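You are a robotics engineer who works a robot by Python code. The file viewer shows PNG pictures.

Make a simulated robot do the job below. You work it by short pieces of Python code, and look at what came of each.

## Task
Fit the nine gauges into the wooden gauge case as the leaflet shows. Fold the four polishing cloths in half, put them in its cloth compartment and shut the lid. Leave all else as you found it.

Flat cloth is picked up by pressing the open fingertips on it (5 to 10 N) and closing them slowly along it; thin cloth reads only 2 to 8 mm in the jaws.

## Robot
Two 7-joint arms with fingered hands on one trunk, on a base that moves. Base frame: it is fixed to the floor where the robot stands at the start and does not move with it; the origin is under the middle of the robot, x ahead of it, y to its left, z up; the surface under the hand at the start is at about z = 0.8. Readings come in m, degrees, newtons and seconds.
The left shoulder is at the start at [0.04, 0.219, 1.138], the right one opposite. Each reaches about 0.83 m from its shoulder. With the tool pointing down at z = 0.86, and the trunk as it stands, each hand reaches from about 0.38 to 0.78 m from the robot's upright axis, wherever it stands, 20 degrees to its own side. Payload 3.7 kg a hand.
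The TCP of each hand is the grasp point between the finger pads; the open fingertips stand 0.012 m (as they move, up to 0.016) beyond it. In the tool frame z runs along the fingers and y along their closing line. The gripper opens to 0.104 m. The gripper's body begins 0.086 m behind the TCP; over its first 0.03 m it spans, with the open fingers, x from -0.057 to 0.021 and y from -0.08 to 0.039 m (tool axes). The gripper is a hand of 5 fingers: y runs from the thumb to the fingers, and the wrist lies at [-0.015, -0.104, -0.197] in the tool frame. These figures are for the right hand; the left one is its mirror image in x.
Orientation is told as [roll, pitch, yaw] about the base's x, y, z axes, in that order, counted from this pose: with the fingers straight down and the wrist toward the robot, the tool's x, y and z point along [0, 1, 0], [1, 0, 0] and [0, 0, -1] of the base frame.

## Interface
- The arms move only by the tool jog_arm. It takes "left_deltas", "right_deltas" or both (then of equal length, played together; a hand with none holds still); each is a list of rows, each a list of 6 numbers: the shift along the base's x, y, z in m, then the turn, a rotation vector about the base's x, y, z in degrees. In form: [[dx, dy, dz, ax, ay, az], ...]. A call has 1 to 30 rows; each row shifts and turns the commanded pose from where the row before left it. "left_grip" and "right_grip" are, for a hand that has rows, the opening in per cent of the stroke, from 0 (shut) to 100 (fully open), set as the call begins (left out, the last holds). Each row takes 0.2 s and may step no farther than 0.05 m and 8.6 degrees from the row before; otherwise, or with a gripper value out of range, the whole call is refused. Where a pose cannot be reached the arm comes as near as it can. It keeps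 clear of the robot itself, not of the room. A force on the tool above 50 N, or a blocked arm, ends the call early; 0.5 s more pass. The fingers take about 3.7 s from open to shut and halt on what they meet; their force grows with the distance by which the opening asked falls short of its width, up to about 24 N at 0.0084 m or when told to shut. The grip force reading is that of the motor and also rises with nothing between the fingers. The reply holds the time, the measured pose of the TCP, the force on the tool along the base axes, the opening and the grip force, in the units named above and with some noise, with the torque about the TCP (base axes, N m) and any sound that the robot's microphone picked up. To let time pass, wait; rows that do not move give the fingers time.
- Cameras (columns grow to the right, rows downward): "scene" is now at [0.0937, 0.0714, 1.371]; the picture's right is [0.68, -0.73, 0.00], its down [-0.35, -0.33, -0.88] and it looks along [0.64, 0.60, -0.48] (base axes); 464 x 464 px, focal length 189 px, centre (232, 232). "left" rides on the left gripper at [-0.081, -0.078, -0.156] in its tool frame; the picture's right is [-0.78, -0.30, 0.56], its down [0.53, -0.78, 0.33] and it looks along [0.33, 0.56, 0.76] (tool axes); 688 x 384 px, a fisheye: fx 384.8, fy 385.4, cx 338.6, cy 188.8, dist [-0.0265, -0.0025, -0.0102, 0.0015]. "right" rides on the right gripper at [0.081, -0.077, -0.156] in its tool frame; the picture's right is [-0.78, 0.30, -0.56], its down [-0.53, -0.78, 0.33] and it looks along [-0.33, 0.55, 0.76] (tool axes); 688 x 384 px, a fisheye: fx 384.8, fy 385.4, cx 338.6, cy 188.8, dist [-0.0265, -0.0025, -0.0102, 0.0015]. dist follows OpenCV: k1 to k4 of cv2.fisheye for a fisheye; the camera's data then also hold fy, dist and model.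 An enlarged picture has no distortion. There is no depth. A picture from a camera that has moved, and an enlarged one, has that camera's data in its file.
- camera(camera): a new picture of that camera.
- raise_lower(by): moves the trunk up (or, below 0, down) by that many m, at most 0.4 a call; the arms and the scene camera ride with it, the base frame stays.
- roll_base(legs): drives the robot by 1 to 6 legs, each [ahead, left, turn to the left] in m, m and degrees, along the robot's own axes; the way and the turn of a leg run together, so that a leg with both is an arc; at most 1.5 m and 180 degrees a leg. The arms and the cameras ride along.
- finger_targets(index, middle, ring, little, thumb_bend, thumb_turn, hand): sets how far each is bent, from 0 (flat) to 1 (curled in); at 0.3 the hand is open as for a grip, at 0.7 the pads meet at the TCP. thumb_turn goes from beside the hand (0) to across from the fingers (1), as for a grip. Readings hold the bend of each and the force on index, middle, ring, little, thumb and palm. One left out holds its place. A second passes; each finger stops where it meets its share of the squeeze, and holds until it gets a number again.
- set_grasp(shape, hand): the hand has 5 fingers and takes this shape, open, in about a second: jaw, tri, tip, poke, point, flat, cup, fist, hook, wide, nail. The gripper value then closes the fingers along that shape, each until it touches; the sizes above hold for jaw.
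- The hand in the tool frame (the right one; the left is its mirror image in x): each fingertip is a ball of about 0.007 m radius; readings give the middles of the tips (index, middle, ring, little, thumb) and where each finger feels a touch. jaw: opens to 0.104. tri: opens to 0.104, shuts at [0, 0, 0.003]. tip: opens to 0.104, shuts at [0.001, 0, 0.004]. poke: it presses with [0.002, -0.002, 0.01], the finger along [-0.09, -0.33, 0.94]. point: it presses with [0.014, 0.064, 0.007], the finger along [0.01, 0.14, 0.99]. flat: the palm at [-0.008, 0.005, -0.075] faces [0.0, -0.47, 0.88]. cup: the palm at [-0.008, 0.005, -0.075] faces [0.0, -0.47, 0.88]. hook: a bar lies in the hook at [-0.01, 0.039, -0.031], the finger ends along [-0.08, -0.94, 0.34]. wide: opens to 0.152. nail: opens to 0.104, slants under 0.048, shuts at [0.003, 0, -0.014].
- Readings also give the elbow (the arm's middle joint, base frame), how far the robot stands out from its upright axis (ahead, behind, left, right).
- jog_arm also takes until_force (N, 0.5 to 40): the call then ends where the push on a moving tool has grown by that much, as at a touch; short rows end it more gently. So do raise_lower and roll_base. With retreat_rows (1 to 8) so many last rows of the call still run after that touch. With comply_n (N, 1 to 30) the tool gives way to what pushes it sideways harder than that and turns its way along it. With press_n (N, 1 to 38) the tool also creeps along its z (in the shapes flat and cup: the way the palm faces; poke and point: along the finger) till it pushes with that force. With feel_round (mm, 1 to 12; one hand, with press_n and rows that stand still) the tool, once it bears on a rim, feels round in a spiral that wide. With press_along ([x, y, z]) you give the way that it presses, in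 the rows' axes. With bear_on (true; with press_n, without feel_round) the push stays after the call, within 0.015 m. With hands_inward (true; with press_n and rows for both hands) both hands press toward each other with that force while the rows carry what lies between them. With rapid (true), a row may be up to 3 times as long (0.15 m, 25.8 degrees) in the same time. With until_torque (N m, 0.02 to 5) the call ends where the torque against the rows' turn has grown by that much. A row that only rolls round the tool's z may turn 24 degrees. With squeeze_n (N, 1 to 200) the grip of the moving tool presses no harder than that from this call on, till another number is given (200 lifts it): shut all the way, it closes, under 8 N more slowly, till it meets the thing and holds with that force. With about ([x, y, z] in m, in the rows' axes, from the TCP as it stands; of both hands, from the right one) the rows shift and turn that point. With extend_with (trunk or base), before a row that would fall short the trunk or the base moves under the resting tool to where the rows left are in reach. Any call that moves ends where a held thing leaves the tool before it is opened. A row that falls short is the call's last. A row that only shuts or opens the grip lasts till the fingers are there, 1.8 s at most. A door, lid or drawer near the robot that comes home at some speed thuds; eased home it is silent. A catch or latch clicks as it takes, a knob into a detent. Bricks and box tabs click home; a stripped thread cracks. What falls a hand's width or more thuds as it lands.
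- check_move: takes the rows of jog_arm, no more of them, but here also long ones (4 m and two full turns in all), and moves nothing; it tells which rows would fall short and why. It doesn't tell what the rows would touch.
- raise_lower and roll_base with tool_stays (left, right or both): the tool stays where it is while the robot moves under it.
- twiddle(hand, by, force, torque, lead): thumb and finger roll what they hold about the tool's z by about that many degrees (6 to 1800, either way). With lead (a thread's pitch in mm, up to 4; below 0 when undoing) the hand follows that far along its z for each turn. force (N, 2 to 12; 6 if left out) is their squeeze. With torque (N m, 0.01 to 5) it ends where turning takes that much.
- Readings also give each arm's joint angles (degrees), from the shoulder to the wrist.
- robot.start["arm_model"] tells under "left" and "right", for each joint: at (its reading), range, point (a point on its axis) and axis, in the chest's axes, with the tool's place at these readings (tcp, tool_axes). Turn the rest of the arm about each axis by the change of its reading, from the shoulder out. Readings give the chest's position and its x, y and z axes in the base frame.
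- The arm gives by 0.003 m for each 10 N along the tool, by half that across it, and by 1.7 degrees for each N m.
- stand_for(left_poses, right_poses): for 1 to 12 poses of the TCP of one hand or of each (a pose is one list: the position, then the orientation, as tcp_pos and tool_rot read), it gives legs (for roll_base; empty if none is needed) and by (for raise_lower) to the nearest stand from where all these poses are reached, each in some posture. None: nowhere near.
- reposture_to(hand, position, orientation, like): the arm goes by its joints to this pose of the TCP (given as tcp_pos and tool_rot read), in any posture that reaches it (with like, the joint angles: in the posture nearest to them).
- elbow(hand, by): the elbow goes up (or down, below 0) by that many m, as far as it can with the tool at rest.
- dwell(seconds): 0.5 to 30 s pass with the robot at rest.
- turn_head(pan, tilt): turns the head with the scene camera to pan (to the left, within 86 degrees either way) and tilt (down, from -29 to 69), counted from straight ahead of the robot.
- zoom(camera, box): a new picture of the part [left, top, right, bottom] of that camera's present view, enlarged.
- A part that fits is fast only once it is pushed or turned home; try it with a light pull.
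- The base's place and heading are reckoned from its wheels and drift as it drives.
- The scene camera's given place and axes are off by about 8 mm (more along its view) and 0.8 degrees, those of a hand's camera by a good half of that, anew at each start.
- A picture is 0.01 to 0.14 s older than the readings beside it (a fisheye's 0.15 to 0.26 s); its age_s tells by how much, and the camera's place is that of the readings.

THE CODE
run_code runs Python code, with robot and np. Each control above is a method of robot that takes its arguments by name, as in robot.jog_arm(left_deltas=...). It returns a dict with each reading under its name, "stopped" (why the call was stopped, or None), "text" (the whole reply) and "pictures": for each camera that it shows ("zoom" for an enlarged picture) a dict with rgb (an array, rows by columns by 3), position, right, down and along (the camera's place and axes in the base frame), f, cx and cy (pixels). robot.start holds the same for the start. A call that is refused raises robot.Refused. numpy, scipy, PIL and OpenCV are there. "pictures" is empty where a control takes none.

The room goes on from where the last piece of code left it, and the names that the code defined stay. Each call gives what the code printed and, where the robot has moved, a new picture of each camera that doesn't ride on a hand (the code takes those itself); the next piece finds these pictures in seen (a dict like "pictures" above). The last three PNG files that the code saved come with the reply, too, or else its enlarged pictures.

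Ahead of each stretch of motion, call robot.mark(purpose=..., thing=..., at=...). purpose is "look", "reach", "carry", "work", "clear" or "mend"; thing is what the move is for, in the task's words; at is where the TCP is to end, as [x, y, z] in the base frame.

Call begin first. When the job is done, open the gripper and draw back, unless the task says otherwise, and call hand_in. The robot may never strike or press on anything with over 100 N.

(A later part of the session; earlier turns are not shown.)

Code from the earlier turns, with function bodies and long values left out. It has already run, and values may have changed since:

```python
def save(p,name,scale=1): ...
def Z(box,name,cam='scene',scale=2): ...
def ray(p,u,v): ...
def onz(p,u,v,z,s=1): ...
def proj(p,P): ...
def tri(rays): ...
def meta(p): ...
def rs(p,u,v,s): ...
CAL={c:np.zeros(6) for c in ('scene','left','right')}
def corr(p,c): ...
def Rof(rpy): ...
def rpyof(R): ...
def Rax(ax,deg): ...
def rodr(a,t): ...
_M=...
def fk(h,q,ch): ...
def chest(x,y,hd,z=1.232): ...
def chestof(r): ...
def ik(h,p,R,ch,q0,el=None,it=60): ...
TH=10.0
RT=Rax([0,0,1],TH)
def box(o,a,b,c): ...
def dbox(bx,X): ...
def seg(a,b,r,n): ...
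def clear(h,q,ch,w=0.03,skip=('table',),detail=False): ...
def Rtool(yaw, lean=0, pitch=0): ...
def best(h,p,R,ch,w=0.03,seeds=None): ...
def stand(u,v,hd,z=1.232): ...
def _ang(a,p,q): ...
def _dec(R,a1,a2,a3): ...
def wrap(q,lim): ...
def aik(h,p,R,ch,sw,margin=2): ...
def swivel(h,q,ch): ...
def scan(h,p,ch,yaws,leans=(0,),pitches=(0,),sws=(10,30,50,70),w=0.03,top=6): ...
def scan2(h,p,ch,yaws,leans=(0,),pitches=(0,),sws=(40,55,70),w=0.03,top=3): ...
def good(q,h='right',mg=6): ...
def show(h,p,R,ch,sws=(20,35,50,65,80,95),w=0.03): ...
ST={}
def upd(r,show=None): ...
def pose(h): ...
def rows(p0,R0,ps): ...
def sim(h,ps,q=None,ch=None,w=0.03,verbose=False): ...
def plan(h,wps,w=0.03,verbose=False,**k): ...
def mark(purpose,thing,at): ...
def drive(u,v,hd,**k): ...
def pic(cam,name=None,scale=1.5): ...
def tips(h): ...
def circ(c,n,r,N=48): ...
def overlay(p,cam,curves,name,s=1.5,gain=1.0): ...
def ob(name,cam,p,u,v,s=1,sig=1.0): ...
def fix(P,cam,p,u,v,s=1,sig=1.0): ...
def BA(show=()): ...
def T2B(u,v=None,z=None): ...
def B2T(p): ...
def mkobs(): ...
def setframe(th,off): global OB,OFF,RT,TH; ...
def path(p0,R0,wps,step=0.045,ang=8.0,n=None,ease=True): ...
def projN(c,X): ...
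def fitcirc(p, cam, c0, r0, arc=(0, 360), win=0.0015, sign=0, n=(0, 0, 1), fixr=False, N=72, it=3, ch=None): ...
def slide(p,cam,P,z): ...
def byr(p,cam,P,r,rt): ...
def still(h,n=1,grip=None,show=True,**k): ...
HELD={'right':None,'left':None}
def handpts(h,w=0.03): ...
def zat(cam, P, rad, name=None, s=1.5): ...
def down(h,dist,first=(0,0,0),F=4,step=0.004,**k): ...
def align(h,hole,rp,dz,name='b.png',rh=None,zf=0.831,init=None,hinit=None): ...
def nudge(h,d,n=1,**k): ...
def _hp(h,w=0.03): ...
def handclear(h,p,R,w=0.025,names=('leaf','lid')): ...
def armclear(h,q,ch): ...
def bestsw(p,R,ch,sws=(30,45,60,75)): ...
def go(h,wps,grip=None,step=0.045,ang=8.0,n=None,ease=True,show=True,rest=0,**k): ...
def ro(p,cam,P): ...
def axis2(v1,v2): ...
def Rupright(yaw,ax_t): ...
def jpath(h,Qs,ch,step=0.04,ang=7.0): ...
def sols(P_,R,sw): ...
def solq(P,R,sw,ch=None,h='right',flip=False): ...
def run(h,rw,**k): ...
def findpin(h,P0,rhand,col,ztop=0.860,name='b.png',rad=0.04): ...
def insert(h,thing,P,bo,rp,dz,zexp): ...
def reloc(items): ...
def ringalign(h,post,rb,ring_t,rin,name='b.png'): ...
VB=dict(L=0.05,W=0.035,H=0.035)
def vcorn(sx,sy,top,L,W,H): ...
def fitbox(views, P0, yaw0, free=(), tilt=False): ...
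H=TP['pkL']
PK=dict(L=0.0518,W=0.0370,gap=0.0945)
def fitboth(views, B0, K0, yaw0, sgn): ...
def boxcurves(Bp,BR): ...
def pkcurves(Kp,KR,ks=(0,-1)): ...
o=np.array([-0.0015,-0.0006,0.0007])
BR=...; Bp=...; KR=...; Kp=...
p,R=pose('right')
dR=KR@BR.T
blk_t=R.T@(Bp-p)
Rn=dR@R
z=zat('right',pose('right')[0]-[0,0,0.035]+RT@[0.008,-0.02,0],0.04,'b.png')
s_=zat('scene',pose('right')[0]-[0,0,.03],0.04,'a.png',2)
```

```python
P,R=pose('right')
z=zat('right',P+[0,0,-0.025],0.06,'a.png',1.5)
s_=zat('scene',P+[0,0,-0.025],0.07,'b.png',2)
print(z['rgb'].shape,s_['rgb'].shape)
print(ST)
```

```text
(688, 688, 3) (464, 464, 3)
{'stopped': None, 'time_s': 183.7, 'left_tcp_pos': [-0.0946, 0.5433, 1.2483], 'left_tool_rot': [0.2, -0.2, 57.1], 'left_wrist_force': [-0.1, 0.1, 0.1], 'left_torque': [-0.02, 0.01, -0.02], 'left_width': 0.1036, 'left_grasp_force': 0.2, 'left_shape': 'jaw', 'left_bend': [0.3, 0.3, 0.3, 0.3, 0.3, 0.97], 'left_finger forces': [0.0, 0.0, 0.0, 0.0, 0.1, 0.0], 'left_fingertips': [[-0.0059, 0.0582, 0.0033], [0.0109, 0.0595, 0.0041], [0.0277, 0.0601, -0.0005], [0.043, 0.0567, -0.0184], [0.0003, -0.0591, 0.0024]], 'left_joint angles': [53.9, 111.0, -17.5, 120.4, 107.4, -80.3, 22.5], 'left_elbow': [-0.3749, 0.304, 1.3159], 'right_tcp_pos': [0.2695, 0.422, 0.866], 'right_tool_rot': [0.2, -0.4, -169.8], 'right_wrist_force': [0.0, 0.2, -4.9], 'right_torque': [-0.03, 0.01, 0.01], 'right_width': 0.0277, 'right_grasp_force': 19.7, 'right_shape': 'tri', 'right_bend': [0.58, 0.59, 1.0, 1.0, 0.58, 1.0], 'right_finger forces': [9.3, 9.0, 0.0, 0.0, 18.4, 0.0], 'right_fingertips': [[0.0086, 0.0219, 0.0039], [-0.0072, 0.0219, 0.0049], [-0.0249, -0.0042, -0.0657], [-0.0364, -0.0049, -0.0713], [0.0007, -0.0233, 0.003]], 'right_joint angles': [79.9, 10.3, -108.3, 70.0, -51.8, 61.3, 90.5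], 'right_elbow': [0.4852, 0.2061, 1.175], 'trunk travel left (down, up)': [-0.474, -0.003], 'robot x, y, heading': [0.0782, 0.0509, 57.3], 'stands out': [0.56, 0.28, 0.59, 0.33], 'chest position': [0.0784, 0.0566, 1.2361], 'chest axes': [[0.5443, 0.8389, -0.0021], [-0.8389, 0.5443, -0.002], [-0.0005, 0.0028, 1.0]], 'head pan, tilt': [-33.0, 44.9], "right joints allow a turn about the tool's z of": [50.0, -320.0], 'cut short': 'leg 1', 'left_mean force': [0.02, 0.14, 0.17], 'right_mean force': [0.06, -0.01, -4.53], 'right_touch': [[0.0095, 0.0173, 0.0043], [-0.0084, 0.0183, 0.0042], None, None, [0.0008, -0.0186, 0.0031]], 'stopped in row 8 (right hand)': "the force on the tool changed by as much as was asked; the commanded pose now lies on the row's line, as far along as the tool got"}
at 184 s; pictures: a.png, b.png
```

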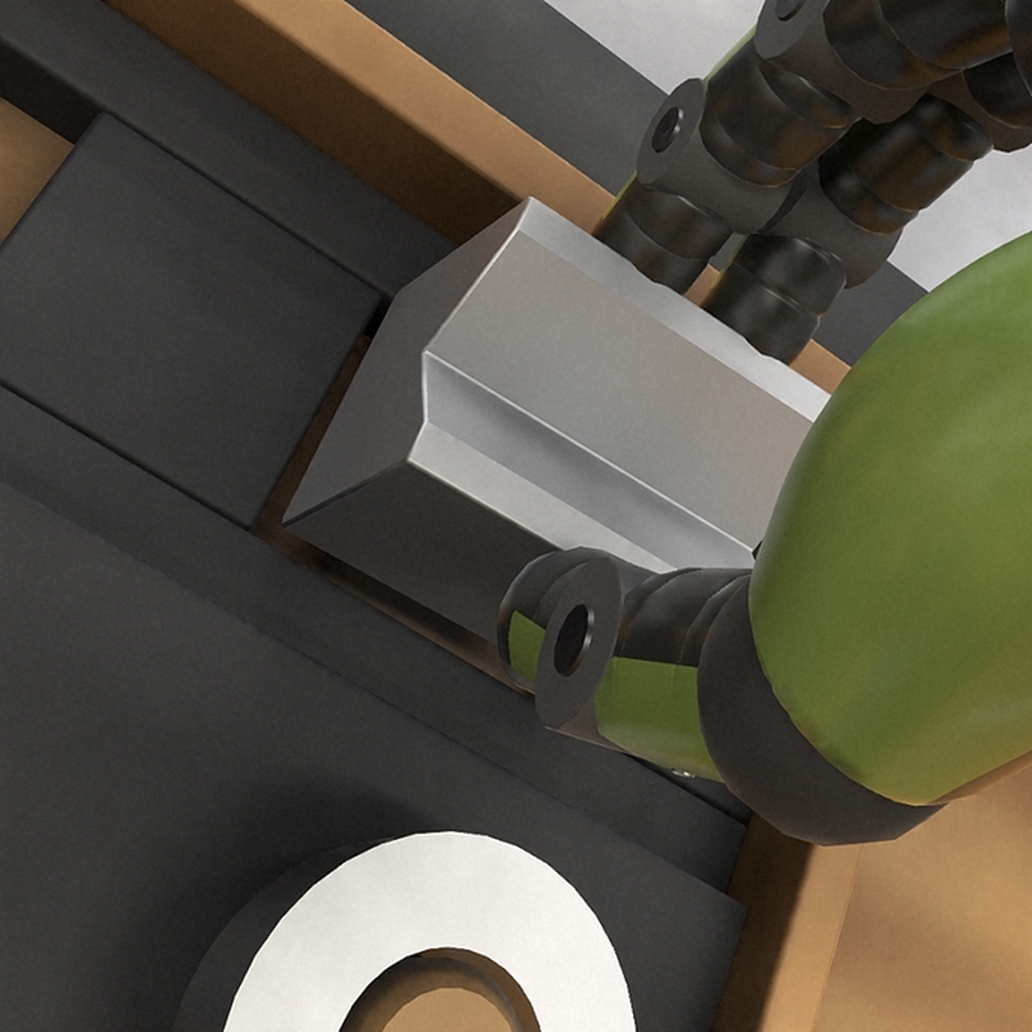

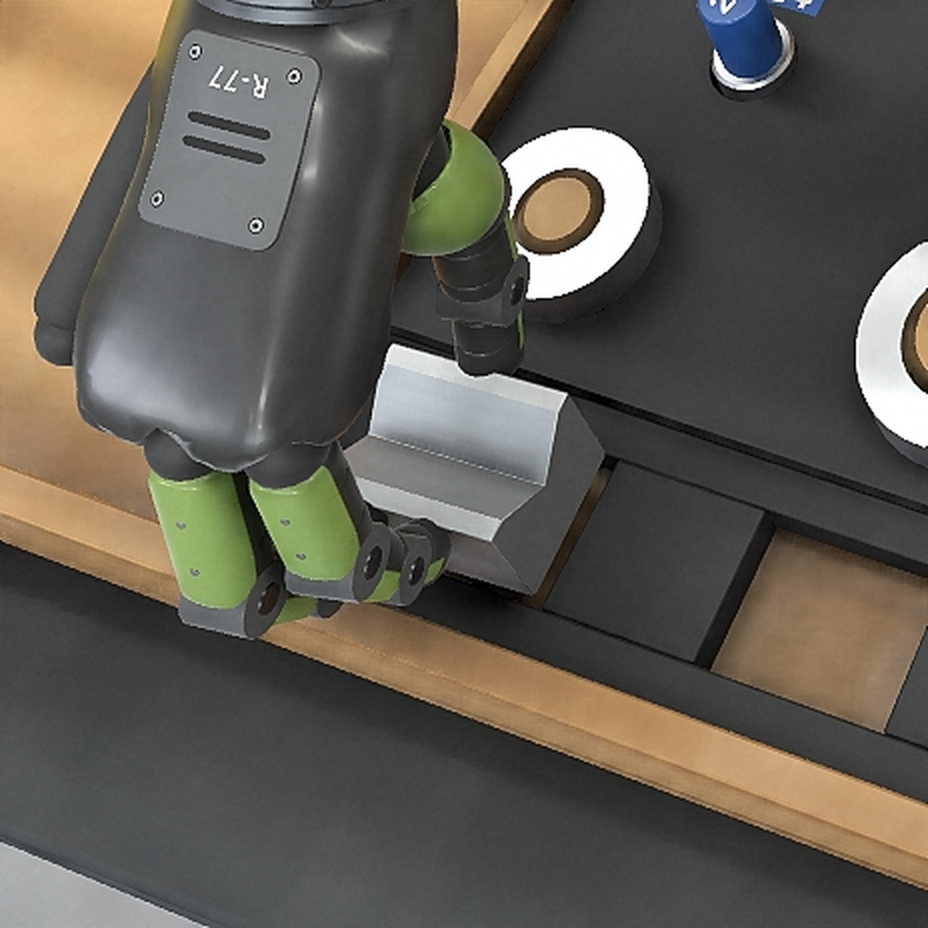

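```python
P,R=pose('right')
views=[(z,'right',1.5,[((-1,1,1),(529,198)),((-1,-1,1),(409,460)),((-1,1,0),(397,290)),((-1,-1,0),(284,525))],[((0,-1,1),(382,298)),((0,-1,-1),(251,529))]),
(s_,'scene',2,[((-1,-1,1),(567,392)),((1,-1,1),(392,345)),((-1,1,1),(493,544)),((-1,1,0),(531,595)),((-1,-1,0),(605,455))],[((0,-1,1),(542,610)),((0,-1,-1),(616,461)),((-1,1,-1),(770,511)),((-1,1,1),(694,664)),((-1,-1,1),(884,731))])]
B0=P+[0,0,-0.034];K0=T2B(0.3187,0.3728,0.825)
try:
    out=fitboth(views,B0,K0,TH+90,1)
except Exception as e: print(e)
print(VB,PK, B2T(P))
```

```text
block [0.3183 0.3729 0.8318] 92.42 tilt [-0.36  0.86] pocket [0.319  0.3728 0.8255] 90.09 move [ 0.0007 -0.0001 -0.0063] res 2.3 scene [-0.0031 -0.0018 -0.0002]
{'L': 0.05, 'W': 0.0352, 'H': 0.0363} {'L': 0.0518, 'W': 0.037, 'gap': 0.0952} [0.317  0.3741 0.866 ]
at 184 s; pictures: none, as the robot has not moved
```

```python
P,R=pose('right')
def edge(p,cam,s,a,b,zz,half=5):
    c=corr(p,CAL[cam]); g=p['rgb'].astype(float)
    from scipy.ndimage import map_coordinates,gaussian_filter
    g=np.stack([gaussian_filter(g[...,i],0.8) for i in range(3)],-1)
    a=(np.array(a,float)+.5)/s-.5;b=(np.array(b,float)+.5)/s-.5;d=(b-a)/np.linalg.norm(b-a);n=np.array([-d[1],d[0]])
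    pts=[]
    for t in np.linspace(0.04,0.96,40):
        q=a+(b-a)*t; o=np.arange(-half,half+.01,.1); X=q[None]+o[:,None]*n
        v=np.stack([map_coordinates(g[...,i],[X[:,1],X[:,0]],order=1) for i in range(3)],-1); gr=np.linalg.norm(np.gradient(v,axis=0),axis=1)
        gr=gaussian_filter(gr,4); pts.append(X[np.argmax(gr)])
    pts=np.array(pts); W=np.array([B2T(onz(c,u,v,zz,1)) for u,v in pts])[:,:2]
    for _ in range(3):
        m=np.median(W,0);u_,s__,vt=np.linalg.svd(W-W.mean(0));e=(W-W.mean(0))@vt[1];W=W[np.abs(e)<max(2*e.std(),5e-5)]
    ang=np.degrees(np.arctan2(vt[0][1],vt[0][0]))%180
    print(cam,'ang',round(ang,2),'mid',W.mean(0).round(4),'rms mm',round(e.std()*1000,2),len(W)); return W
zt=0.8318+0.0363
edge(z,'right',1.5,(535,201),(825,392),zt)
edge(z,'right',1.5,(412,463),(560,547),zt)
edge(z,'right',1.5,(430,352),(750,548),zt-0.012)
edge(z,'right',1.5,(290,529),(495,645),0.8318)
print('pocket')
edge(z,'right',1.5,(5,385),(245,527),0.825)
edge(z,'right',1.5,(108,113),(378,295),0.825)
edge(z,'right',1.5,(260,535),(500,675),0.825)
edge(z,'right',1.5,(160,0),(440,238),0.825)
edge(z,'right',1.5,(345,0),(610,190),0.843)
print('scene')
edge(s_,'scene',2,(396,346),(563,391),zt)
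edge(s_,'scene',2,(390,508),(490,542),zt)
edge(s_,'scene',2,(620,462),(768,510),0.825)
edge(s_,'scene',2,(700,666),(880,730),0.825)
edge(s_,'scene',2,(420,618),(920,800),0.843)
```

```text
right ang 92.04 mid [0.3007 0.3693] rms mm 0.05 31
right ang 92.26 mid [0.3373 0.3587] rms mm 0.01 40
right ang 92.1 mid [0.3191 0.3703] rms mm 0.02 35
right ang 92.09 mid [0.3369 0.365 ] rms mm 0.02 39
pocket
right ang 90.01 mid [0.3377 0.3294] rms mm 0.02 40
right ang 90.03 mid [0.2994 0.3256] rms mm 0.03 33
right ang 90.23 mid [0.3377 0.3676] rms mm 0.29 32
right ang 82.62 mid [0.2847 0.3251] rms mm 0.75 40
right ang 90.14 mid [0.2765 0.3414] rms mm 0.01 40
scene
scene ang 92.12 mid [0.3338 0.3718] rms mm 0.2 31
scene ang 91.88 mid [0.2987 0.3594] rms mm 0.09 32
scene ang 89.93 mid [0.3345 0.3234] rms mm 0.51 40
scene ang 89.78 mid [0.2972 0.275 ] rms mm 0.05 38
scene ang 89.81 mid [0.2838 0.2982] rms mm 0.05 39
at 184 s; pictures: none, as the robot has not moved
```

```python
P,R=pose('right')
mark('carry','V-block into the left pocket',P+[0,0,-0.019])
d=RT@np.array([0.0004,-0.0001,0])
rw=[[float(d[0]),float(d[1]),-0.0005,0,0,-1.1],[0,0,-0.001,0,0,-1.0],[0,0,-0.002,0,0,0]]+[[0,0,-0.003,0,0,0]]*7
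r=upd(robot.jog_arm(right_deltas=rw,until_force=4),'r')
print(r['text'][:600])
P,R=pose('right');print(B2T(P))
z=zat('right',P+[0,0,-0.025],0.06,'a.png',1.5)
s_=zat('scene',P+[0,0,-0.025],0.07,'b.png',2)
```

```text
right T [0.3169 0.3745 0.8479] rot [-0.1, -0.6, -172.1] F [0.6, 0.4, -4.6] w 0.0277 gf 19.9 ff [9.3, 8.9, 0.1, 0.1, 18.9, 0.1] q [78.0, 10.4, -108.8, 69.2, -52.5, 58.7, 90.7] sw 79
>> stopped in row 10 (right hand): the force on the tool changed by as much as was asked; the commanded pose now lies on the row's line, as far along as the tool got ["right joints allow a turn about the tool's z of: [50.0, -320.0]", "stopped in row 10 (right hand): the force on the tool changed by as much as was asked; the commanded pose now lies on the row's line, as far along as the tool got"]
time_s: 186.2
left_tcp_pos: [-0.0942, 0.5435, 1.2481]
left_tool_rot: [0.2, -0.2, 57.1]
left_wrist_force: [0.2, -0.1, 0.4]
left_torque: [0.0, 0.05, 0.01]
left_width: 0.1036
left_grasp_force: 0.0
left_shape: jaw
left_bend: [0.3, 0.3, 0.3, 0.3, 0.3, 0.97]
left_finger forces: [0.0, 0.0, 0.0, 0.0, 0.0, 0.1]
left_fingertips: [[-0.0059, 0.0582, 0.0033], [0.0109, 0.0595, 0.0041], [0.0277, 0.0601, -0.0005], [0.043, 0.0567, -0.0184], [0.0003, -0.0591, 0.0024]]
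left_joint angles: [53.9, 111.0, -17.5, 120.4, 107.3, -80.3, 22.5]
left_elbow: [-0.3749, 0.304, 1.3159]
right_tcp_pos: [0.2694, 0.4224, 0.8479]
r
[0.3169 0.3745 0.8479]
at 186 s; pictures: scene, a.png, b.png
```

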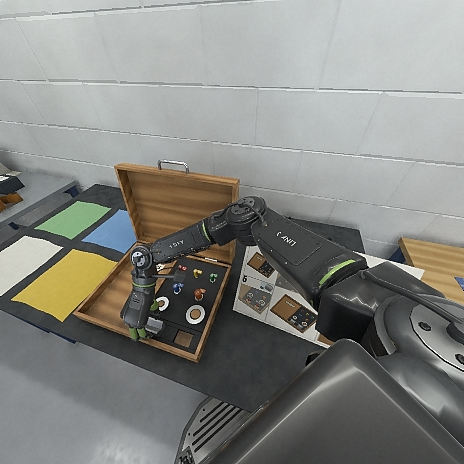

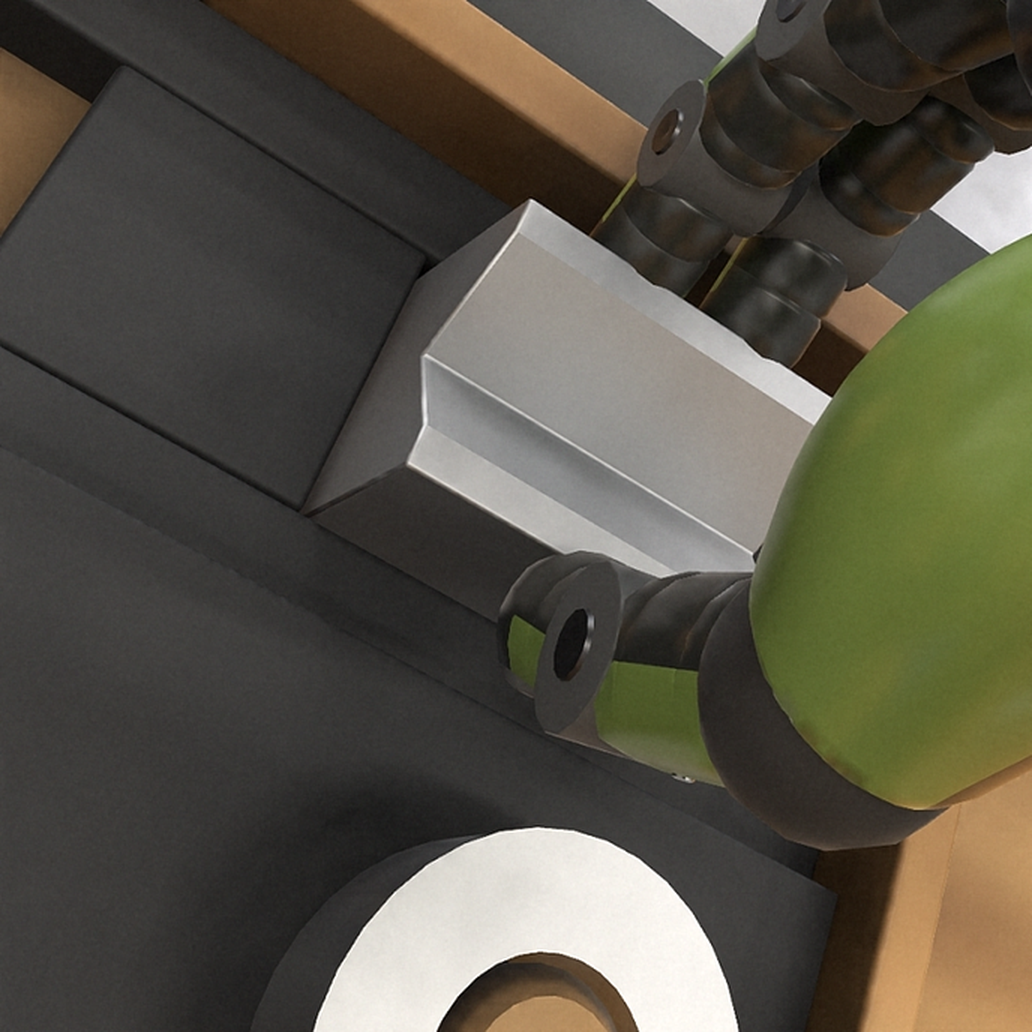

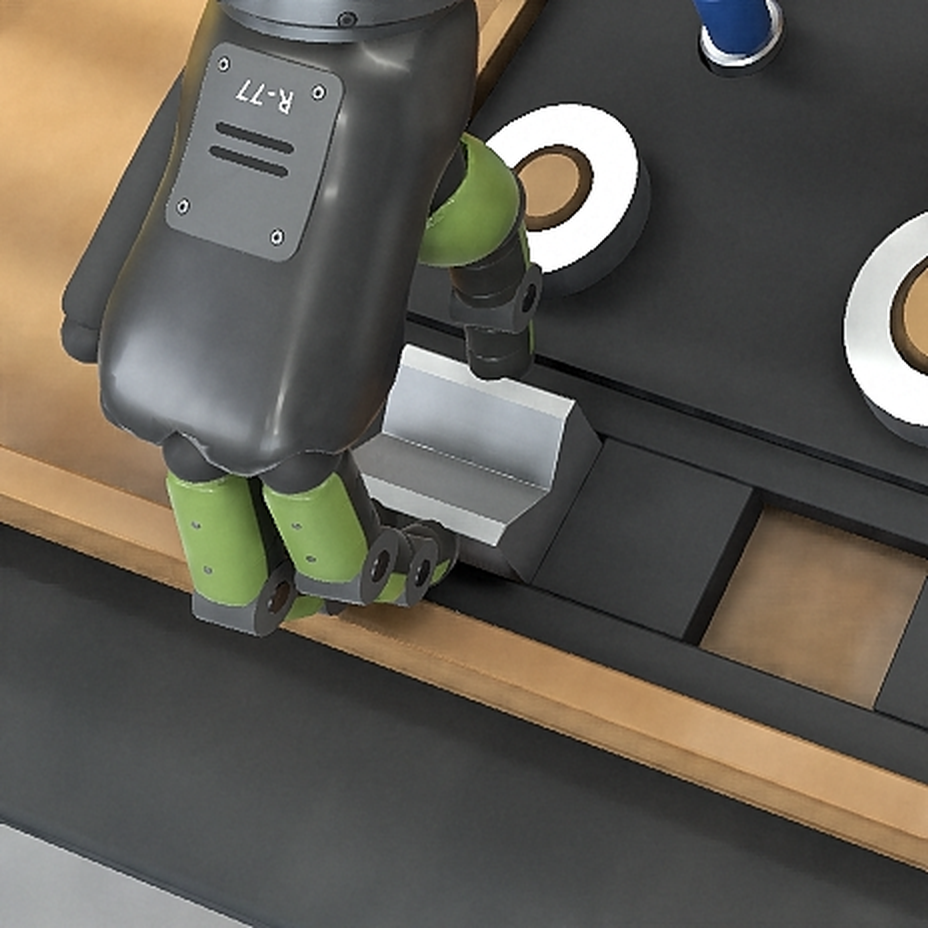

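```python
HELD['right']=None
lim=_M['right']['lim']
def best(h,P,R,ch,sws=(30,45,60,75,90,105),w=0.05,flip=False):
    out=[]
    for sw in sws:
        for q in aik(h,P,R,ch,sw):
            if (h=='right' and q[0]>20 and q[5]>0) or h=='left':
                L=_M[h]['lim']; m=np.minimum(q-L[:,0],L[:,1]-q).min(); out.append((round(m),sw,q))
    return sorted(out,key=lambda a:-a[0])
res=[]
for u in (0.08,0.0,-0.08,-0.16):
  for v in (-0.1,0.0,0.1,0.2,0.3):
    for hd in (0,15,30,50,65):
        ch=stand(u,v,hd)
        for y1,y2 in ((169,180),(-11,0)):
            a=best('right',T2B(0.28,-0.069,0.838),Rtool(y1),ch); 
            if not a: continue
            b=best('right',T2B(0.317,0.278,0.848),Rtool(y2),ch)
            if not b: continue
            res.append((min(a[0][0],b[0][0]),u,v,hd,y1,a[0][1],a[0][2].round(0).tolist(),b[0][1],b[0][2].round(0).tolist()))
res.sort(key=lambda a:-a[0])
for x in res[:25]: print(x)
print([x for x in res if x[4]==169][:15])
ch=chestof(ST)
for y in (169,-11):
    print(y); show('right',T2B(0.28,-0.069,0.838),Rtool(y),ch,sws=(20,35,50,65,80,95,110,125))
```

```text
(39, -0.16, 0.2, 50, 169, 30, [25.0, 106.0, -88.0, 97.0, -45.0, 60.0, 22.0], 75, [73.0, 61.0, -102.0, 85.0, -60.0, 76.0, 64.0])
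(37, -0.08, 0.3, 30, 169, 45, [24.0, 99.0, -75.0, 99.0, -63.0, 70.0, 26.0], 75, [79.0, 49.0, -110.0, 97.0, -64.0, 73.0, 67.0])
(34, -0.16, 0.0, 65, 169, 45, [52.0, 105.0, -105.0, 110.0, -53.0, 54.0, 50.0], 75, [74.0, 50.0, -101.0, 64.0, -52.0, 76.0, 67.0])
(33, -0.16, 0.1, 65, 169, 30, [48.0, 114.0, -114.0, 106.0, -46.0, 53.0, 29.0], 75, [68.0, 68.0, -95.0, 84.0, -58.0, 73.0, 68.0])
(32, -0.08, 0.1, 30, 169, 75, [47.0, 78.0, -81.0, 112.0, -74.0, 75.0, 65.0], 75, [79.0, 13.0, -111.0, 62.0, -51.0, 76.0, 67.0])
(31, 0.0, 0.3, 30, 169, 45, [57.0, 108.0, -111.0, 113.0, -74.0, 67.0, 32.0], 75, [79.0, 50.0, -115.0, 113.0, -69.0, 64.0, 80.0])
(31, -0.08, 0.2, 15, 169, 75, [65.0, 70.0, -97.0, 100.0, -73.0, 84.0, 50.0], 75, [80.0, 9.0, -112.0, 65.0, -54.0, 80.0, 61.0])
(31, -0.08, 0.2, 50, 169, 30, [43.0, 112.0, -109.0, 113.0, -57.0, 52.0, 30.0], 75, [75.0, 62.0, -106.0, 103.0, -64.0, 66.0, 77.0])
(29, -0.16, 0.3, 50, 169, 30, [54.0, 110.0, -118.0, 84.0, -49.0, 69.0, 8.0], 75, [57.0, 76.0, -86.0, 95.0, -66.0, 79.0, 59.0])
(28, 0.0, 0.2, 15, 169, 75, [46.0, 78.0, -83.0, 116.0, -80.0, 80.0, 58.0], 90, [72.0, 15.0, -101.0, 84.0, -68.0, 78.0, 79.0])
(27, 0.08, 0.3, 0, 169, 75, [45.0, 79.0, -80.0, 114.0, -86.0, 88.0, 45.0], 90, [72.0, 16.0, -106.0, 102.0, -74.0, 76.0, 82.0])
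(27, -0.16, 0.2, 30, 169, 75, [23.0, 81.0, -51.0, 91.0, -73.0, 88.0, 43.0], 75, [78.0, 27.0, -108.0, 62.0, -55.0, 83.0, 57.0])
(25, 0.0, 0.3, 0, 169, 75, [67.0, 68.0, -99.0, 99.0, -79.0, 90.0, 40.0], 75, [82.0, 10.0, -115.0, 85.0, -59.0, 75.0, 65.0])
(25, -0.16, 0.3, 15, 169, 60, [83.0, 65.0, -120.0, 71.0, -62.0, 88.0, 24.0], 75, [79.0, 19.0, -108.0, 56.0, -58.0, 90.0, 47.0])
(24, -0.08, 0.1, 50, 169, 45, [45.0, 103.0, -100.0, 120.0, -65.0, 53.0, 53.0], 90, [65.0, 46.0, -87.0, 87.0, -69.0, 75.0, 82.0])
(24, -0.16, 0.1, 30, 169, 75, [62.0, 72.0, -92.0, 94.0, -68.0, 81.0, 55.0], 60, [80.0, 3.0, -123.0, 31.0, -36.0, 88.0, 48.0])
(23, -0.08, 0.3, 15, 169, 75, [41.0, 78.0, -70.0, 92.0, -78.0, 92.0, 35.0], 75, [81.0, 27.0, -111.0, 82.0, -59.0, 79.0, 61.0])
(22, 0.08, 0.2, 0, 169, 75, [70.0, 65.0, -110.0, 121.0, -82.0, 77.0, 63.0], 105, [63.0, -1.0, -96.0, 86.0, -80.0, 85.0, 86.0])
(22, -0.08, 0.3, 0, 169, 60, [87.0, 52.0, -125.0, 80.0, -63.0, 84.0, 29.0], 75, [80.0, 4.0, -112.0, 62.0, -57.0, 86.0, 52.0])
(22, -0.16, 0.1, 50, 169, 60, [84.0, 101.0, -125.0, 104.0, -65.0, 71.0, 49.0], 75, [77.0, 43.0, -105.0, 69.0, -54.0, 77.0, 64.0])
(21, -0.08, -0.1, 65, 169, 60, [73.0, 94.0, -119.0, 123.0, -70.0, 46.0, 82.0], 75, [77.0, 31.0, -105.0, 53.0, -47.0, 73.0, 73.0])
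(21, -0.08, 0.1, 65, 169, 30, [57.0, 120.0, -126.0, 121.0, -61.0, 46.0, 40.0], 75, [70.0, 68.0, -101.0, 100.0, -62.0, 62.0, 81.0])
(21, -0.08, 0.3, 50, 169, 30, [60.0, 120.0, -126.0, 100.0, -59.0, 62.0, 14.0], 75, [49.0, 80.0, -82.0, 112.0, -71.0, 71.0, 71.0])
(20, -0.16, 0.2, 15, 169, 75, [71.0, 59.0, -99.0, 79.0, -69.0, 90.0, 41.0], 75, [76.0, -2.0, -110.0, 30.0, -54.0, 95.0, 44.0])
(19, 0.08, 0.3, 30, 169, 30, [48.0, 113.0, -116.0, 124.0, -80.0, 54.0, 33.0], 75, [80.0, 46.0, -121.0, 125.0, -79.0, 53.0, 96.0])
[(39, -0.16, 0.2, 50, 169, 30, [25.0, 106.0, -88.0, 97.0, -45.0, 60.0, 22.0], 75, [73.0, 61.0, -102.0, 85.0, -60.0, 76.0, 64.0]), (37, -0.08, 0.3, 30, 169, 45, [24.0, 99.0, -75.0, 99.0, -63.0, 70.0, 26.0], 75, [79.0, 49.0, -110.0, 97.0, -64.0, 73.0, 67.0]), (34, -0.16, 0.0, 65, 169, 45, [52.0, 105.0, -105.0, 110.0, -53.0, 54.0, 50.0], 75, [74.0, 50.0, -101.0, 64.0, -52.0, 76.0, 67.0]), (33, -0.16, 0.1, 65, 169, 30, [48.0, 114.0, -114.0, 106.0, -46.0, 53.0, 29.0], 75, [68.0, 68.0, -95.0, 84.0, -58.0, 73.0, 68.0]), (32, -0.08, 0.1, 30, 169, 75, [47.0, 78.0, -81.0, 112.0, -74.0, 75.0, 65.0], 75, [79.0, 13.0, -111.0, 62.0, -51.0, 76.0, 67.0]), (31, 0.0, 0.3, 30, 169, 45, [57.0, 108.0, -111.0, 113.0, -74.0, 67.0, 32.0], 75, [79.0, 50.0, -115.0, 113.0, -69.0, 64.0, 80.0]), (31, -0.08, 0.2, 15, 169, 75, [65.0, 70.0, -97.0, 100.0, -73.0, 84.0, 50.0], 75, [80.0, 9.0, -112.0, 65.0, -54.0, 80.0, 61.0]), (31, -0.08, 0.2, 50, 169, 30, [43.0, 112.0, -109.0, 113.0, -57.0, 52.0, 30.0], 75, [75.0, 62.0, -106.0, 103.0, -64.0, 66.0, 77.0]), (29, -0.16, 0.3, 50, 169, 30, [54.0, 110.0, -118.0, 84.0, -49.0, 69.0, 8.0], 75, [57.0, 76.0, -86.0, 95.0, -66.0, 79.0, 59.0]), (28, 0.0, 0.2, 15, 169, 75, [46.0, 78.0, -83.0, 116.0, -80.0, 80.0, 58.0], 90, [72.0, 15.0, -101.0, 84.0, -68.0, 78.0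, 79.0]), (27, 0.08, 0.3, 0, 169, 75, [45.0, 79.0, -80.0, 114.0, -86.0, 88.0, 45.0], 90, [72.0, 16.0, -106.0, 102.0, -74.0, 76.0, 82.0]), (27, -0.16, 0.2, 30, 169, 75, [23.0, 81.0, -51.0, 91.0, -73.0, 88.0, 43.0], 75, [78.0, 27.0, -108.0, 62.0, -55.0, 83.0, 57.0]), (25, 0.0, 0.3, 0, 169, 75, [67.0, 68.0, -99.0, 99.0, -79.0, 90.0, 40.0], 75, [82.0, 10.0, -115.0, 85.0, -59.0, 75.0, 65.0]), (25, -0.16, 0.3, 15, 169, 60, [83.0, 65.0, -120.0, 71.0, -62.0, 88.0, 24.0], 75, [79.0, 19.0, -108.0, 56.0, -58.0, 90.0, 47.0]), (24, -0.08, 0.1, 50, 169, 45, [45.0, 103.0, -100.0, 120.0, -65.0, 53.0, 53.0], 90, [65.0, 46.0, -87.0, 87.0, -69.0, 75.0, 82.0])]
169
-11
at 186 s; pictures: none, as the robot has not moved
```

```python
for st in [(0.0,0.25,12),(0.02,0.27,8),(0.04,0.28,5),(0.0,0.22,15)]:
    ch=stand(*st)
    print(st,[(a[0],a[1],a[2].round(0).tolist()) for a in best('right',T2B(0.28,-0.069,0.838),Rtool(169),ch)[:1]],[(a[0],a[1],a[2].round(0).tolist()) for a in best('right',T2B(0.317,0.278,0.848),Rtool(180),ch)[:1]],[(a[0],a[1],a[2].round(0).tolist()) for a in best('right',T2B(0.28,-0.069,0.92),Rtool(169),ch)[:1]])
P,R=pose('right')
mark('clear','V-block in the left pocket',P+[0,0,0.085])
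still('right',2,grip=37)
print(ST['right_fingertips'])
r=upd(robot.jog_arm(right_deltas=[[0,0,0.008,0,0,0],[0,0,0.014,0,0,0]]),'r')
go('right',[(T2B(0.305,0.355,0.935),R)],grip=58,step=0.03)
s_=zat('scene',T2B(0.319,0.373,0.83),0.07,'b.png',2)
```

```text
(0.0, 0.25, 12) [(30, 75, [37.0, 80.0, -71.0, 111.0, -81.0, 85.0, 49.0])] [(36, 90, [72.0, 20.0, -101.0, 90.0, -70.0, 79.0, 77.0])] [(16, 75, [107.0, 86.0, -131.0, 120.0, -71.0, 90.0, 52.0])]
(0.02, 0.27, 8) [(29, 75, [43.0, 79.0, -77.0, 111.0, -82.0, 86.0, 47.0])] [(36, 90, [72.0, 19.0, -102.0, 93.0, -71.0, 79.0, 78.0])] [(20, 75, [102.0, 85.0, -127.0, 119.0, -72.0, 91.0, 50.0])]
(0.04, 0.28, 5) [(28, 75, [46.0, 79.0, -80.0, 112.0, -83.0, 87.0, 46.0])] [(37, 90, [72.0, 17.0, -103.0, 96.0, -72.0, 78.0, 79.0])] [(21, 75, [101.0, 84.0, -126.0, 121.0, -73.0, 92.0, 49.0])]
(0.0, 0.22, 15) [(29, 75, [33.0, 80.0, -69.0, 115.0, -81.0, 82.0, 54.0])] [(37, 90, [72.0, 18.0, -101.0, 88.0, -69.0, 78.0, 79.0])] [(9, 75, [113.0, 87.0, -138.0, 124.0, -71.0, 87.0, 57.0])]
right T [0.3166 0.3735 0.8499] rot [-0.2, -0.6, -172.1] F [1.1, 0.7, 1.7] w 0.0389 gf 0.0 ff [1.2, 1.0, 0.0, 0.0, 0.0, 0.0] q [78.1, 10.6, -108.8, 69.6, -52.4, 58.7, 90.8] sw 79
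>> None ["right joints allow a turn about the tool's z of: [50.0, -320.0]"]
[[0.0067, 0.0262, 0.0037], [-0.0091, 0.026, 0.0044], [-0.0249, -0.005, -0.0636], [-0.0368, -0.0055, -0.0701], [0.0007, -0.0293, 0.0027]]
right T [0.3163 0.3728 0.8711] rot [-0.2, -0.6, -172.0] F [-0.2, 0.1, -0.4] w 0.0389 gf 0.1 ff [0.1, 0.0, 0.1, 0.1, 0.0, 0.0] q [80.6, 11.6, -108.3, 72.3, -52.0, 59.3, 92.9] sw 78
>> None ["right joints allow a turn about the tool's z of: [50.0, -320.0]"]
right T [0.3057 0.3556 0.9351] rot [-0.1, -0.5, -172.1] F [-0.1, -0.1, -0.1] w 0.0601 gf 0.0 ff [0.0, 0.0, 0.0, 0.0, 0.1, 0.0] q [88.2, 15.9, -107.0, 84.2, -51.2, 59.2, 101.0] sw 78
>> None ["right joints allow a turn about the tool's z of: [50.0, -330.0]"]
at 190 s; pictures: scene, b.png
```

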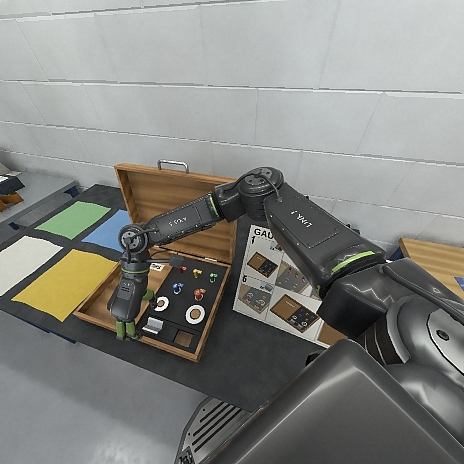

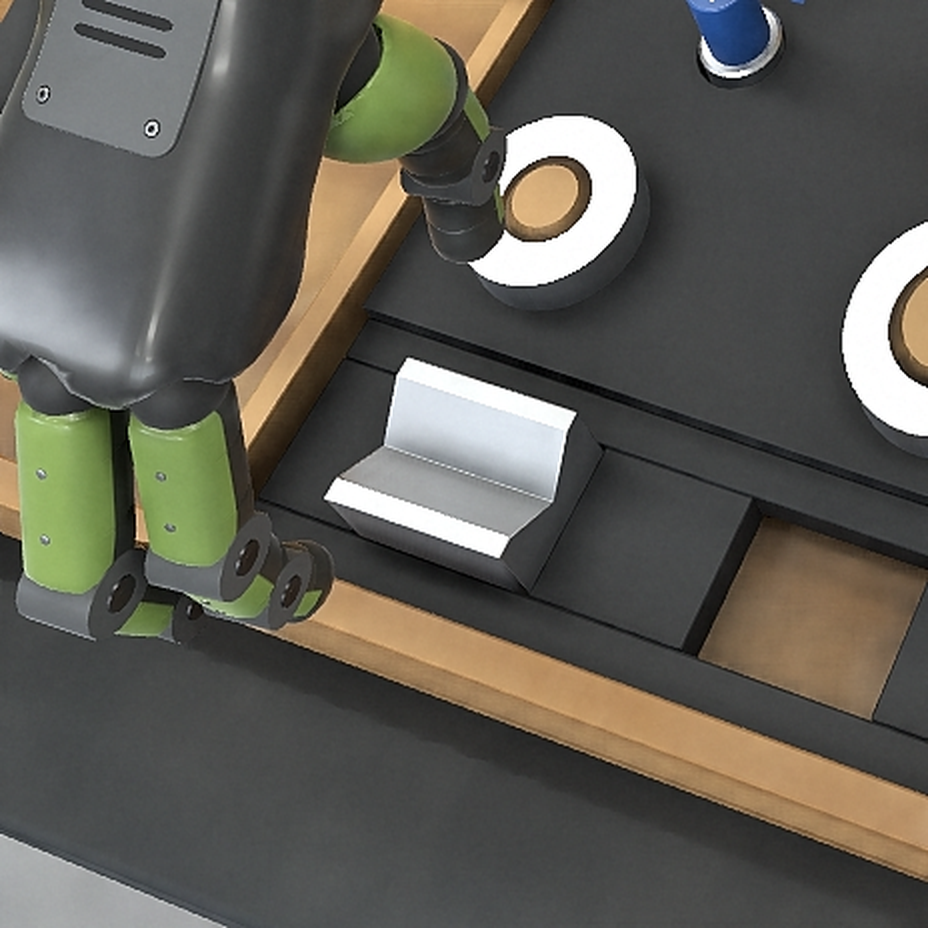

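```python
q=np.array(ST['right_joint angles'])
for t in np.linspace(0,1,6):
    ch=stand(0.078+t*(0.02-0.078),0.032+t*(0.29-0.032),49.6+t*(6-49.6)); print(clear('right',q,ch,0.06), B2T(fk('right',q,ch)[0]))
mark('reach','second V-block',T2B(0.41,0.36,0.935))
drive(0.02,0.29,6)
s=pic('scene','a.png',2)
```

```text
(np.float64(0.10573583835920375), 'leaf/arm') [0.3048 0.3512 0.9325]
(np.float64(0.10700686493471243), 'leaf/arm') [0.3389 0.3648 0.9325]
(np.float64(0.11132232683534286), 'leaf/arm') [0.3668 0.3718 0.9325]
(np.float64(0.10966722664584398), 'lid/arm') [0.3875 0.3734 0.9325]
(np.float64(0.10335804664871383), 'lid/arm') [0.4002 0.3706 0.9325]
(np.float64(0.10763314006031001), 'lid/arm') [0.4044 0.3648 0.9325]
base [0.0213 0.3016] 7.017819259113642 t 193.2
at 193 s; pictures: scene, a.png
```

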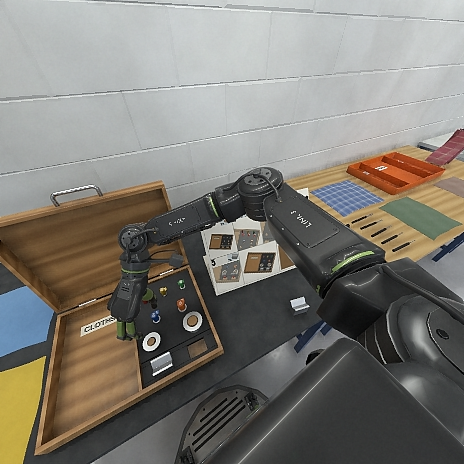

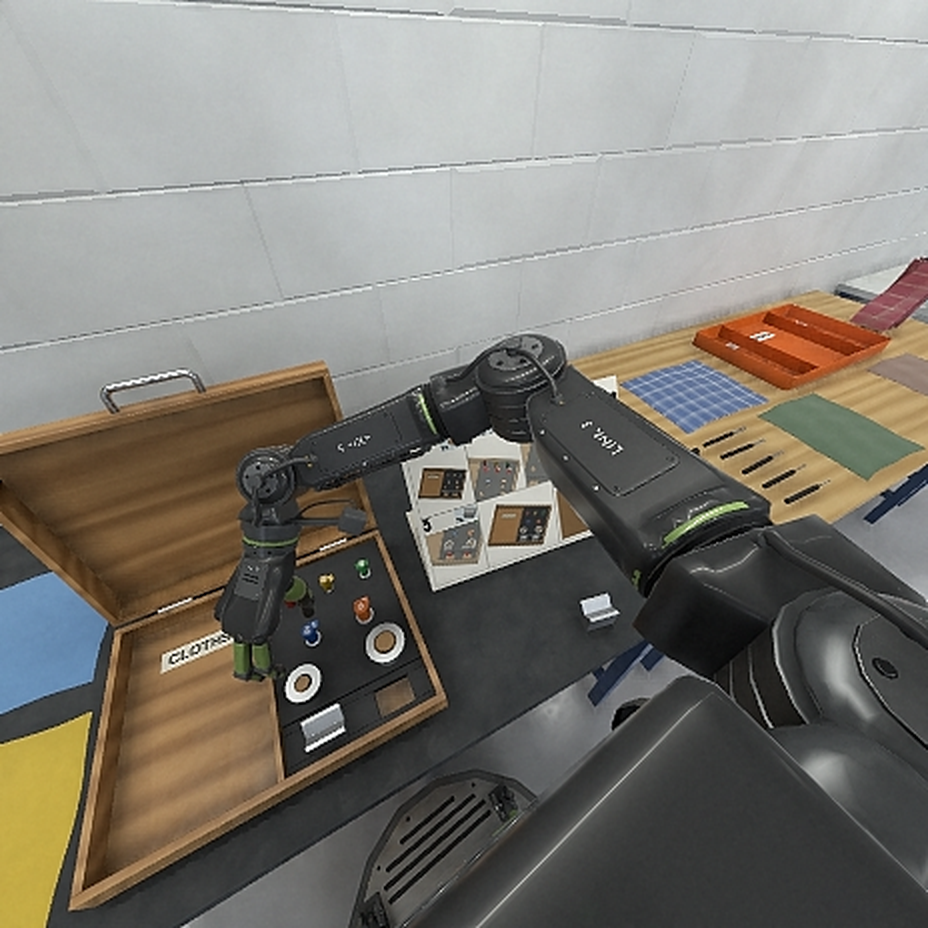

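```python
za=Z((130,290,230,390),'a.png'); zb=Z((279,285,319,325),'b.png'); zc=Z((140,170,300,330),'c.png')
```

```text
at 193 s; pictures: a.png, b.png, c.png
```

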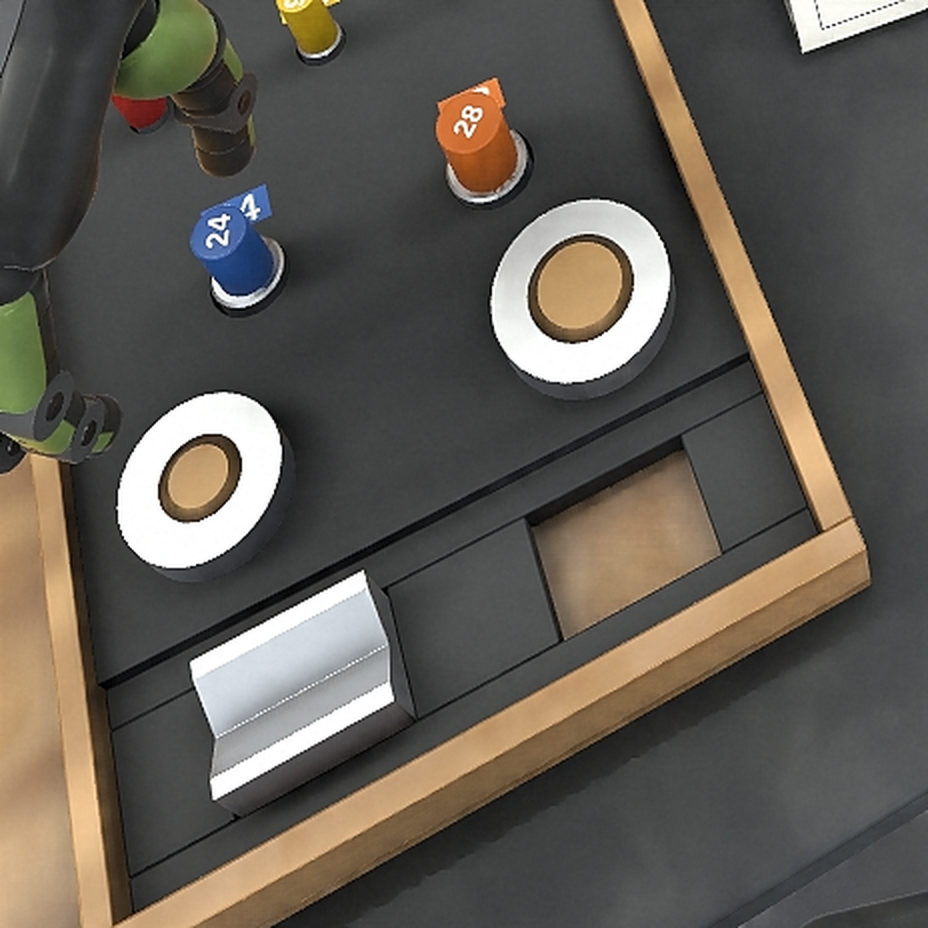

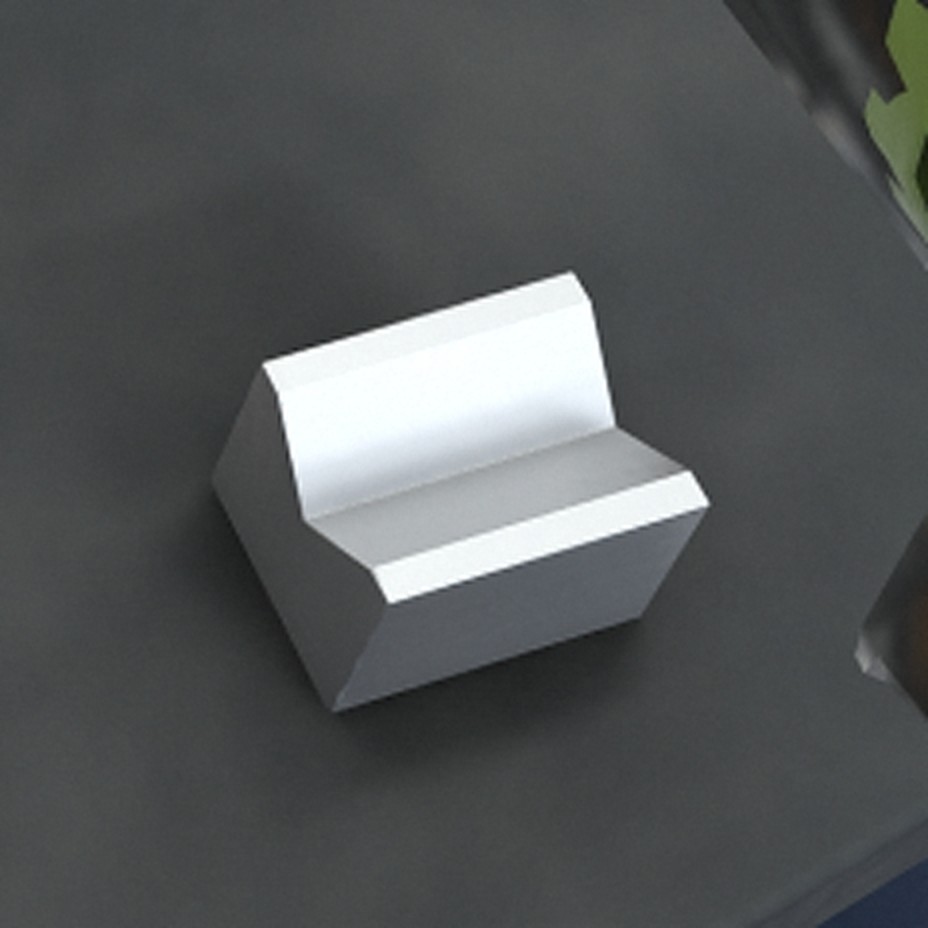

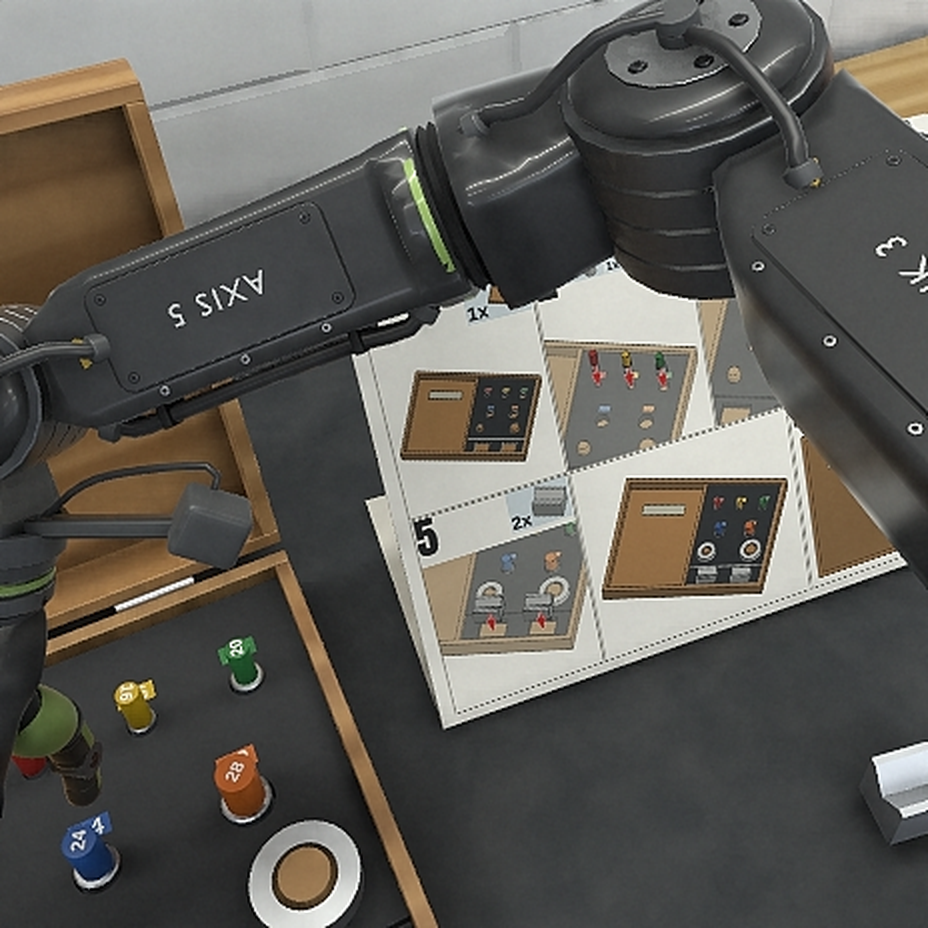

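```python
reloc([('postB','scene',za,580,286,2),('postS','scene',za,199,476,2),('leafLL','scene',za,802,52,2),('lidTRo','scene',zc,125,58,2),('lidTRi','scene',zc,146,103,2),('caseBR','scene',zc,286,558,2),
 ((0.3181+0.0185,0.2783+0.0259,0.825),'scene',za,526,520,2),((0.3181-0.0185,0.2783-0.0259,0.825),'scene',za,721,553,2)])
# block x = +v, y = -u
V1b,V1R,_=fitbox([(zb,'scene',2,[((1,-1,1),(263,362)),((-1,-1,1),(572,270)),((-1,1,1),(710,504)),((1,1,1),(388,603)),((1,1,0),(333,713)),((-1,1,0),(640,618)),((1,-1,0),(211,483))])],T2B(0.28,-0.069,0.805),TH+80)
c=corr(zb,CAL['scene'])
pts=[B2T(onz(c,u,v,0.8413,2)) for u,v in [(263,362),(572,270),(710,504),(388,603)]]; print(np.mean(pts,0),pts)
```

```text
frame [8.7127 0.0098 0.0128] was 7.682180740886357 [0.0054 0.0089] res mm [0.6 1.5 1.2 0.9 9.8 4.3 0.5 0.9]
base [0.0218 0.298 ] 5.987327409169048
box bottom [ 0.2821 -0.0629  0.8079] long axis vs u 79.47 tilt [0. 0.] {'L': 0.05, 'W': 0.0352, 'H': 0.0363} res 4.6
[ 0.2831 -0.0646  0.8413] [array([ 0.3052, -0.0436,  0.8413]), array([ 0.2961, -0.0924,  0.8413]), array([ 0.2609, -0.0857,  0.8413]), array([ 0.2702, -0.0367,  0.8413])]
at 193 s; pictures: none, as the robot has not moved
```

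```python
V1=np.array([0.283,-0.0643]); Rg=Rtool(169.5)
wps=[(T2B(0.36,0.16,0.925),Rtool(152)),(T2B(0.292,-0.04,0.895),Rtool(168)),(T2B(V1[0],V1[1],0.875),Rg)]
rw=plan('right',wps,w=0.06,verbose=True)
```

```text
0 [0.4044 0.3492 0.9341] [  88.   19. -107.   87.  -52.   60.   99.] 77 0.105 lid/arm 0.0
1 [0.3961 0.3078 0.9331] [  89.   25. -108.   93.  -52.   62.   96.] 77 0.111 lid/arm 0.0
2 [0.387  0.2665 0.9314] [  89.   31. -109.   98.  -53.   63.   92.] 76 0.1 leaf/arm 0.0
3 [0.3772 0.2255 0.9292] [  90.   38. -111.  102.  -55.   66.   88.] 76 0.092 leaf/hand 0.0
4 [0.3667 0.1847 0.9267] [  90.   44. -112.  106.  -56.   68.   84.] 75 0.089 leaf/hand 0.0
5 [0.3555 0.144  0.9239] [  91.   50. -114.  109.  -58.   71.   79.] 75 0.093 leaf/hand 0.0
6 [0.343  0.1038 0.9207] [  92.   57. -115.  112.  -60.   74.   73.] 74 0.097 leaf/hand 0.0
7 [0.3295 0.064  0.9165] [  92.   63. -117.  114.  -63.   78.   67.] 74 0.103 leaf/hand 0.0
8 [0.3155 0.0246 0.9107] [  92.   69. -119.  115.  -66.   81.   61.] 73 0.108 leaf/hand 0.0
9 [ 0.3013 -0.0144  0.9025] [  92.   75. -121.  115.  -69.   84.   54.] 72 0.112 leaf/hand 0.0
10 [ 0.2879 -0.0512  0.8879] [  91.   79. -122.  114.  -74.   86.   46.] 70 0.113 leaf/hand 0.0
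11 [ 0.283  -0.0643  0.875 ] [  90.   80. -123.  112.  -75.   85.   43.] 68 0.109 leaf/hand 0.0
sim worst (np.float64(0.089), 'leaf/hand', 4) err 0.0 end q [  90.   80. -123.  112.  -75.   85.   43.] sw 68 rows 12
every row is in reach
at 193 s; pictures: scene
```

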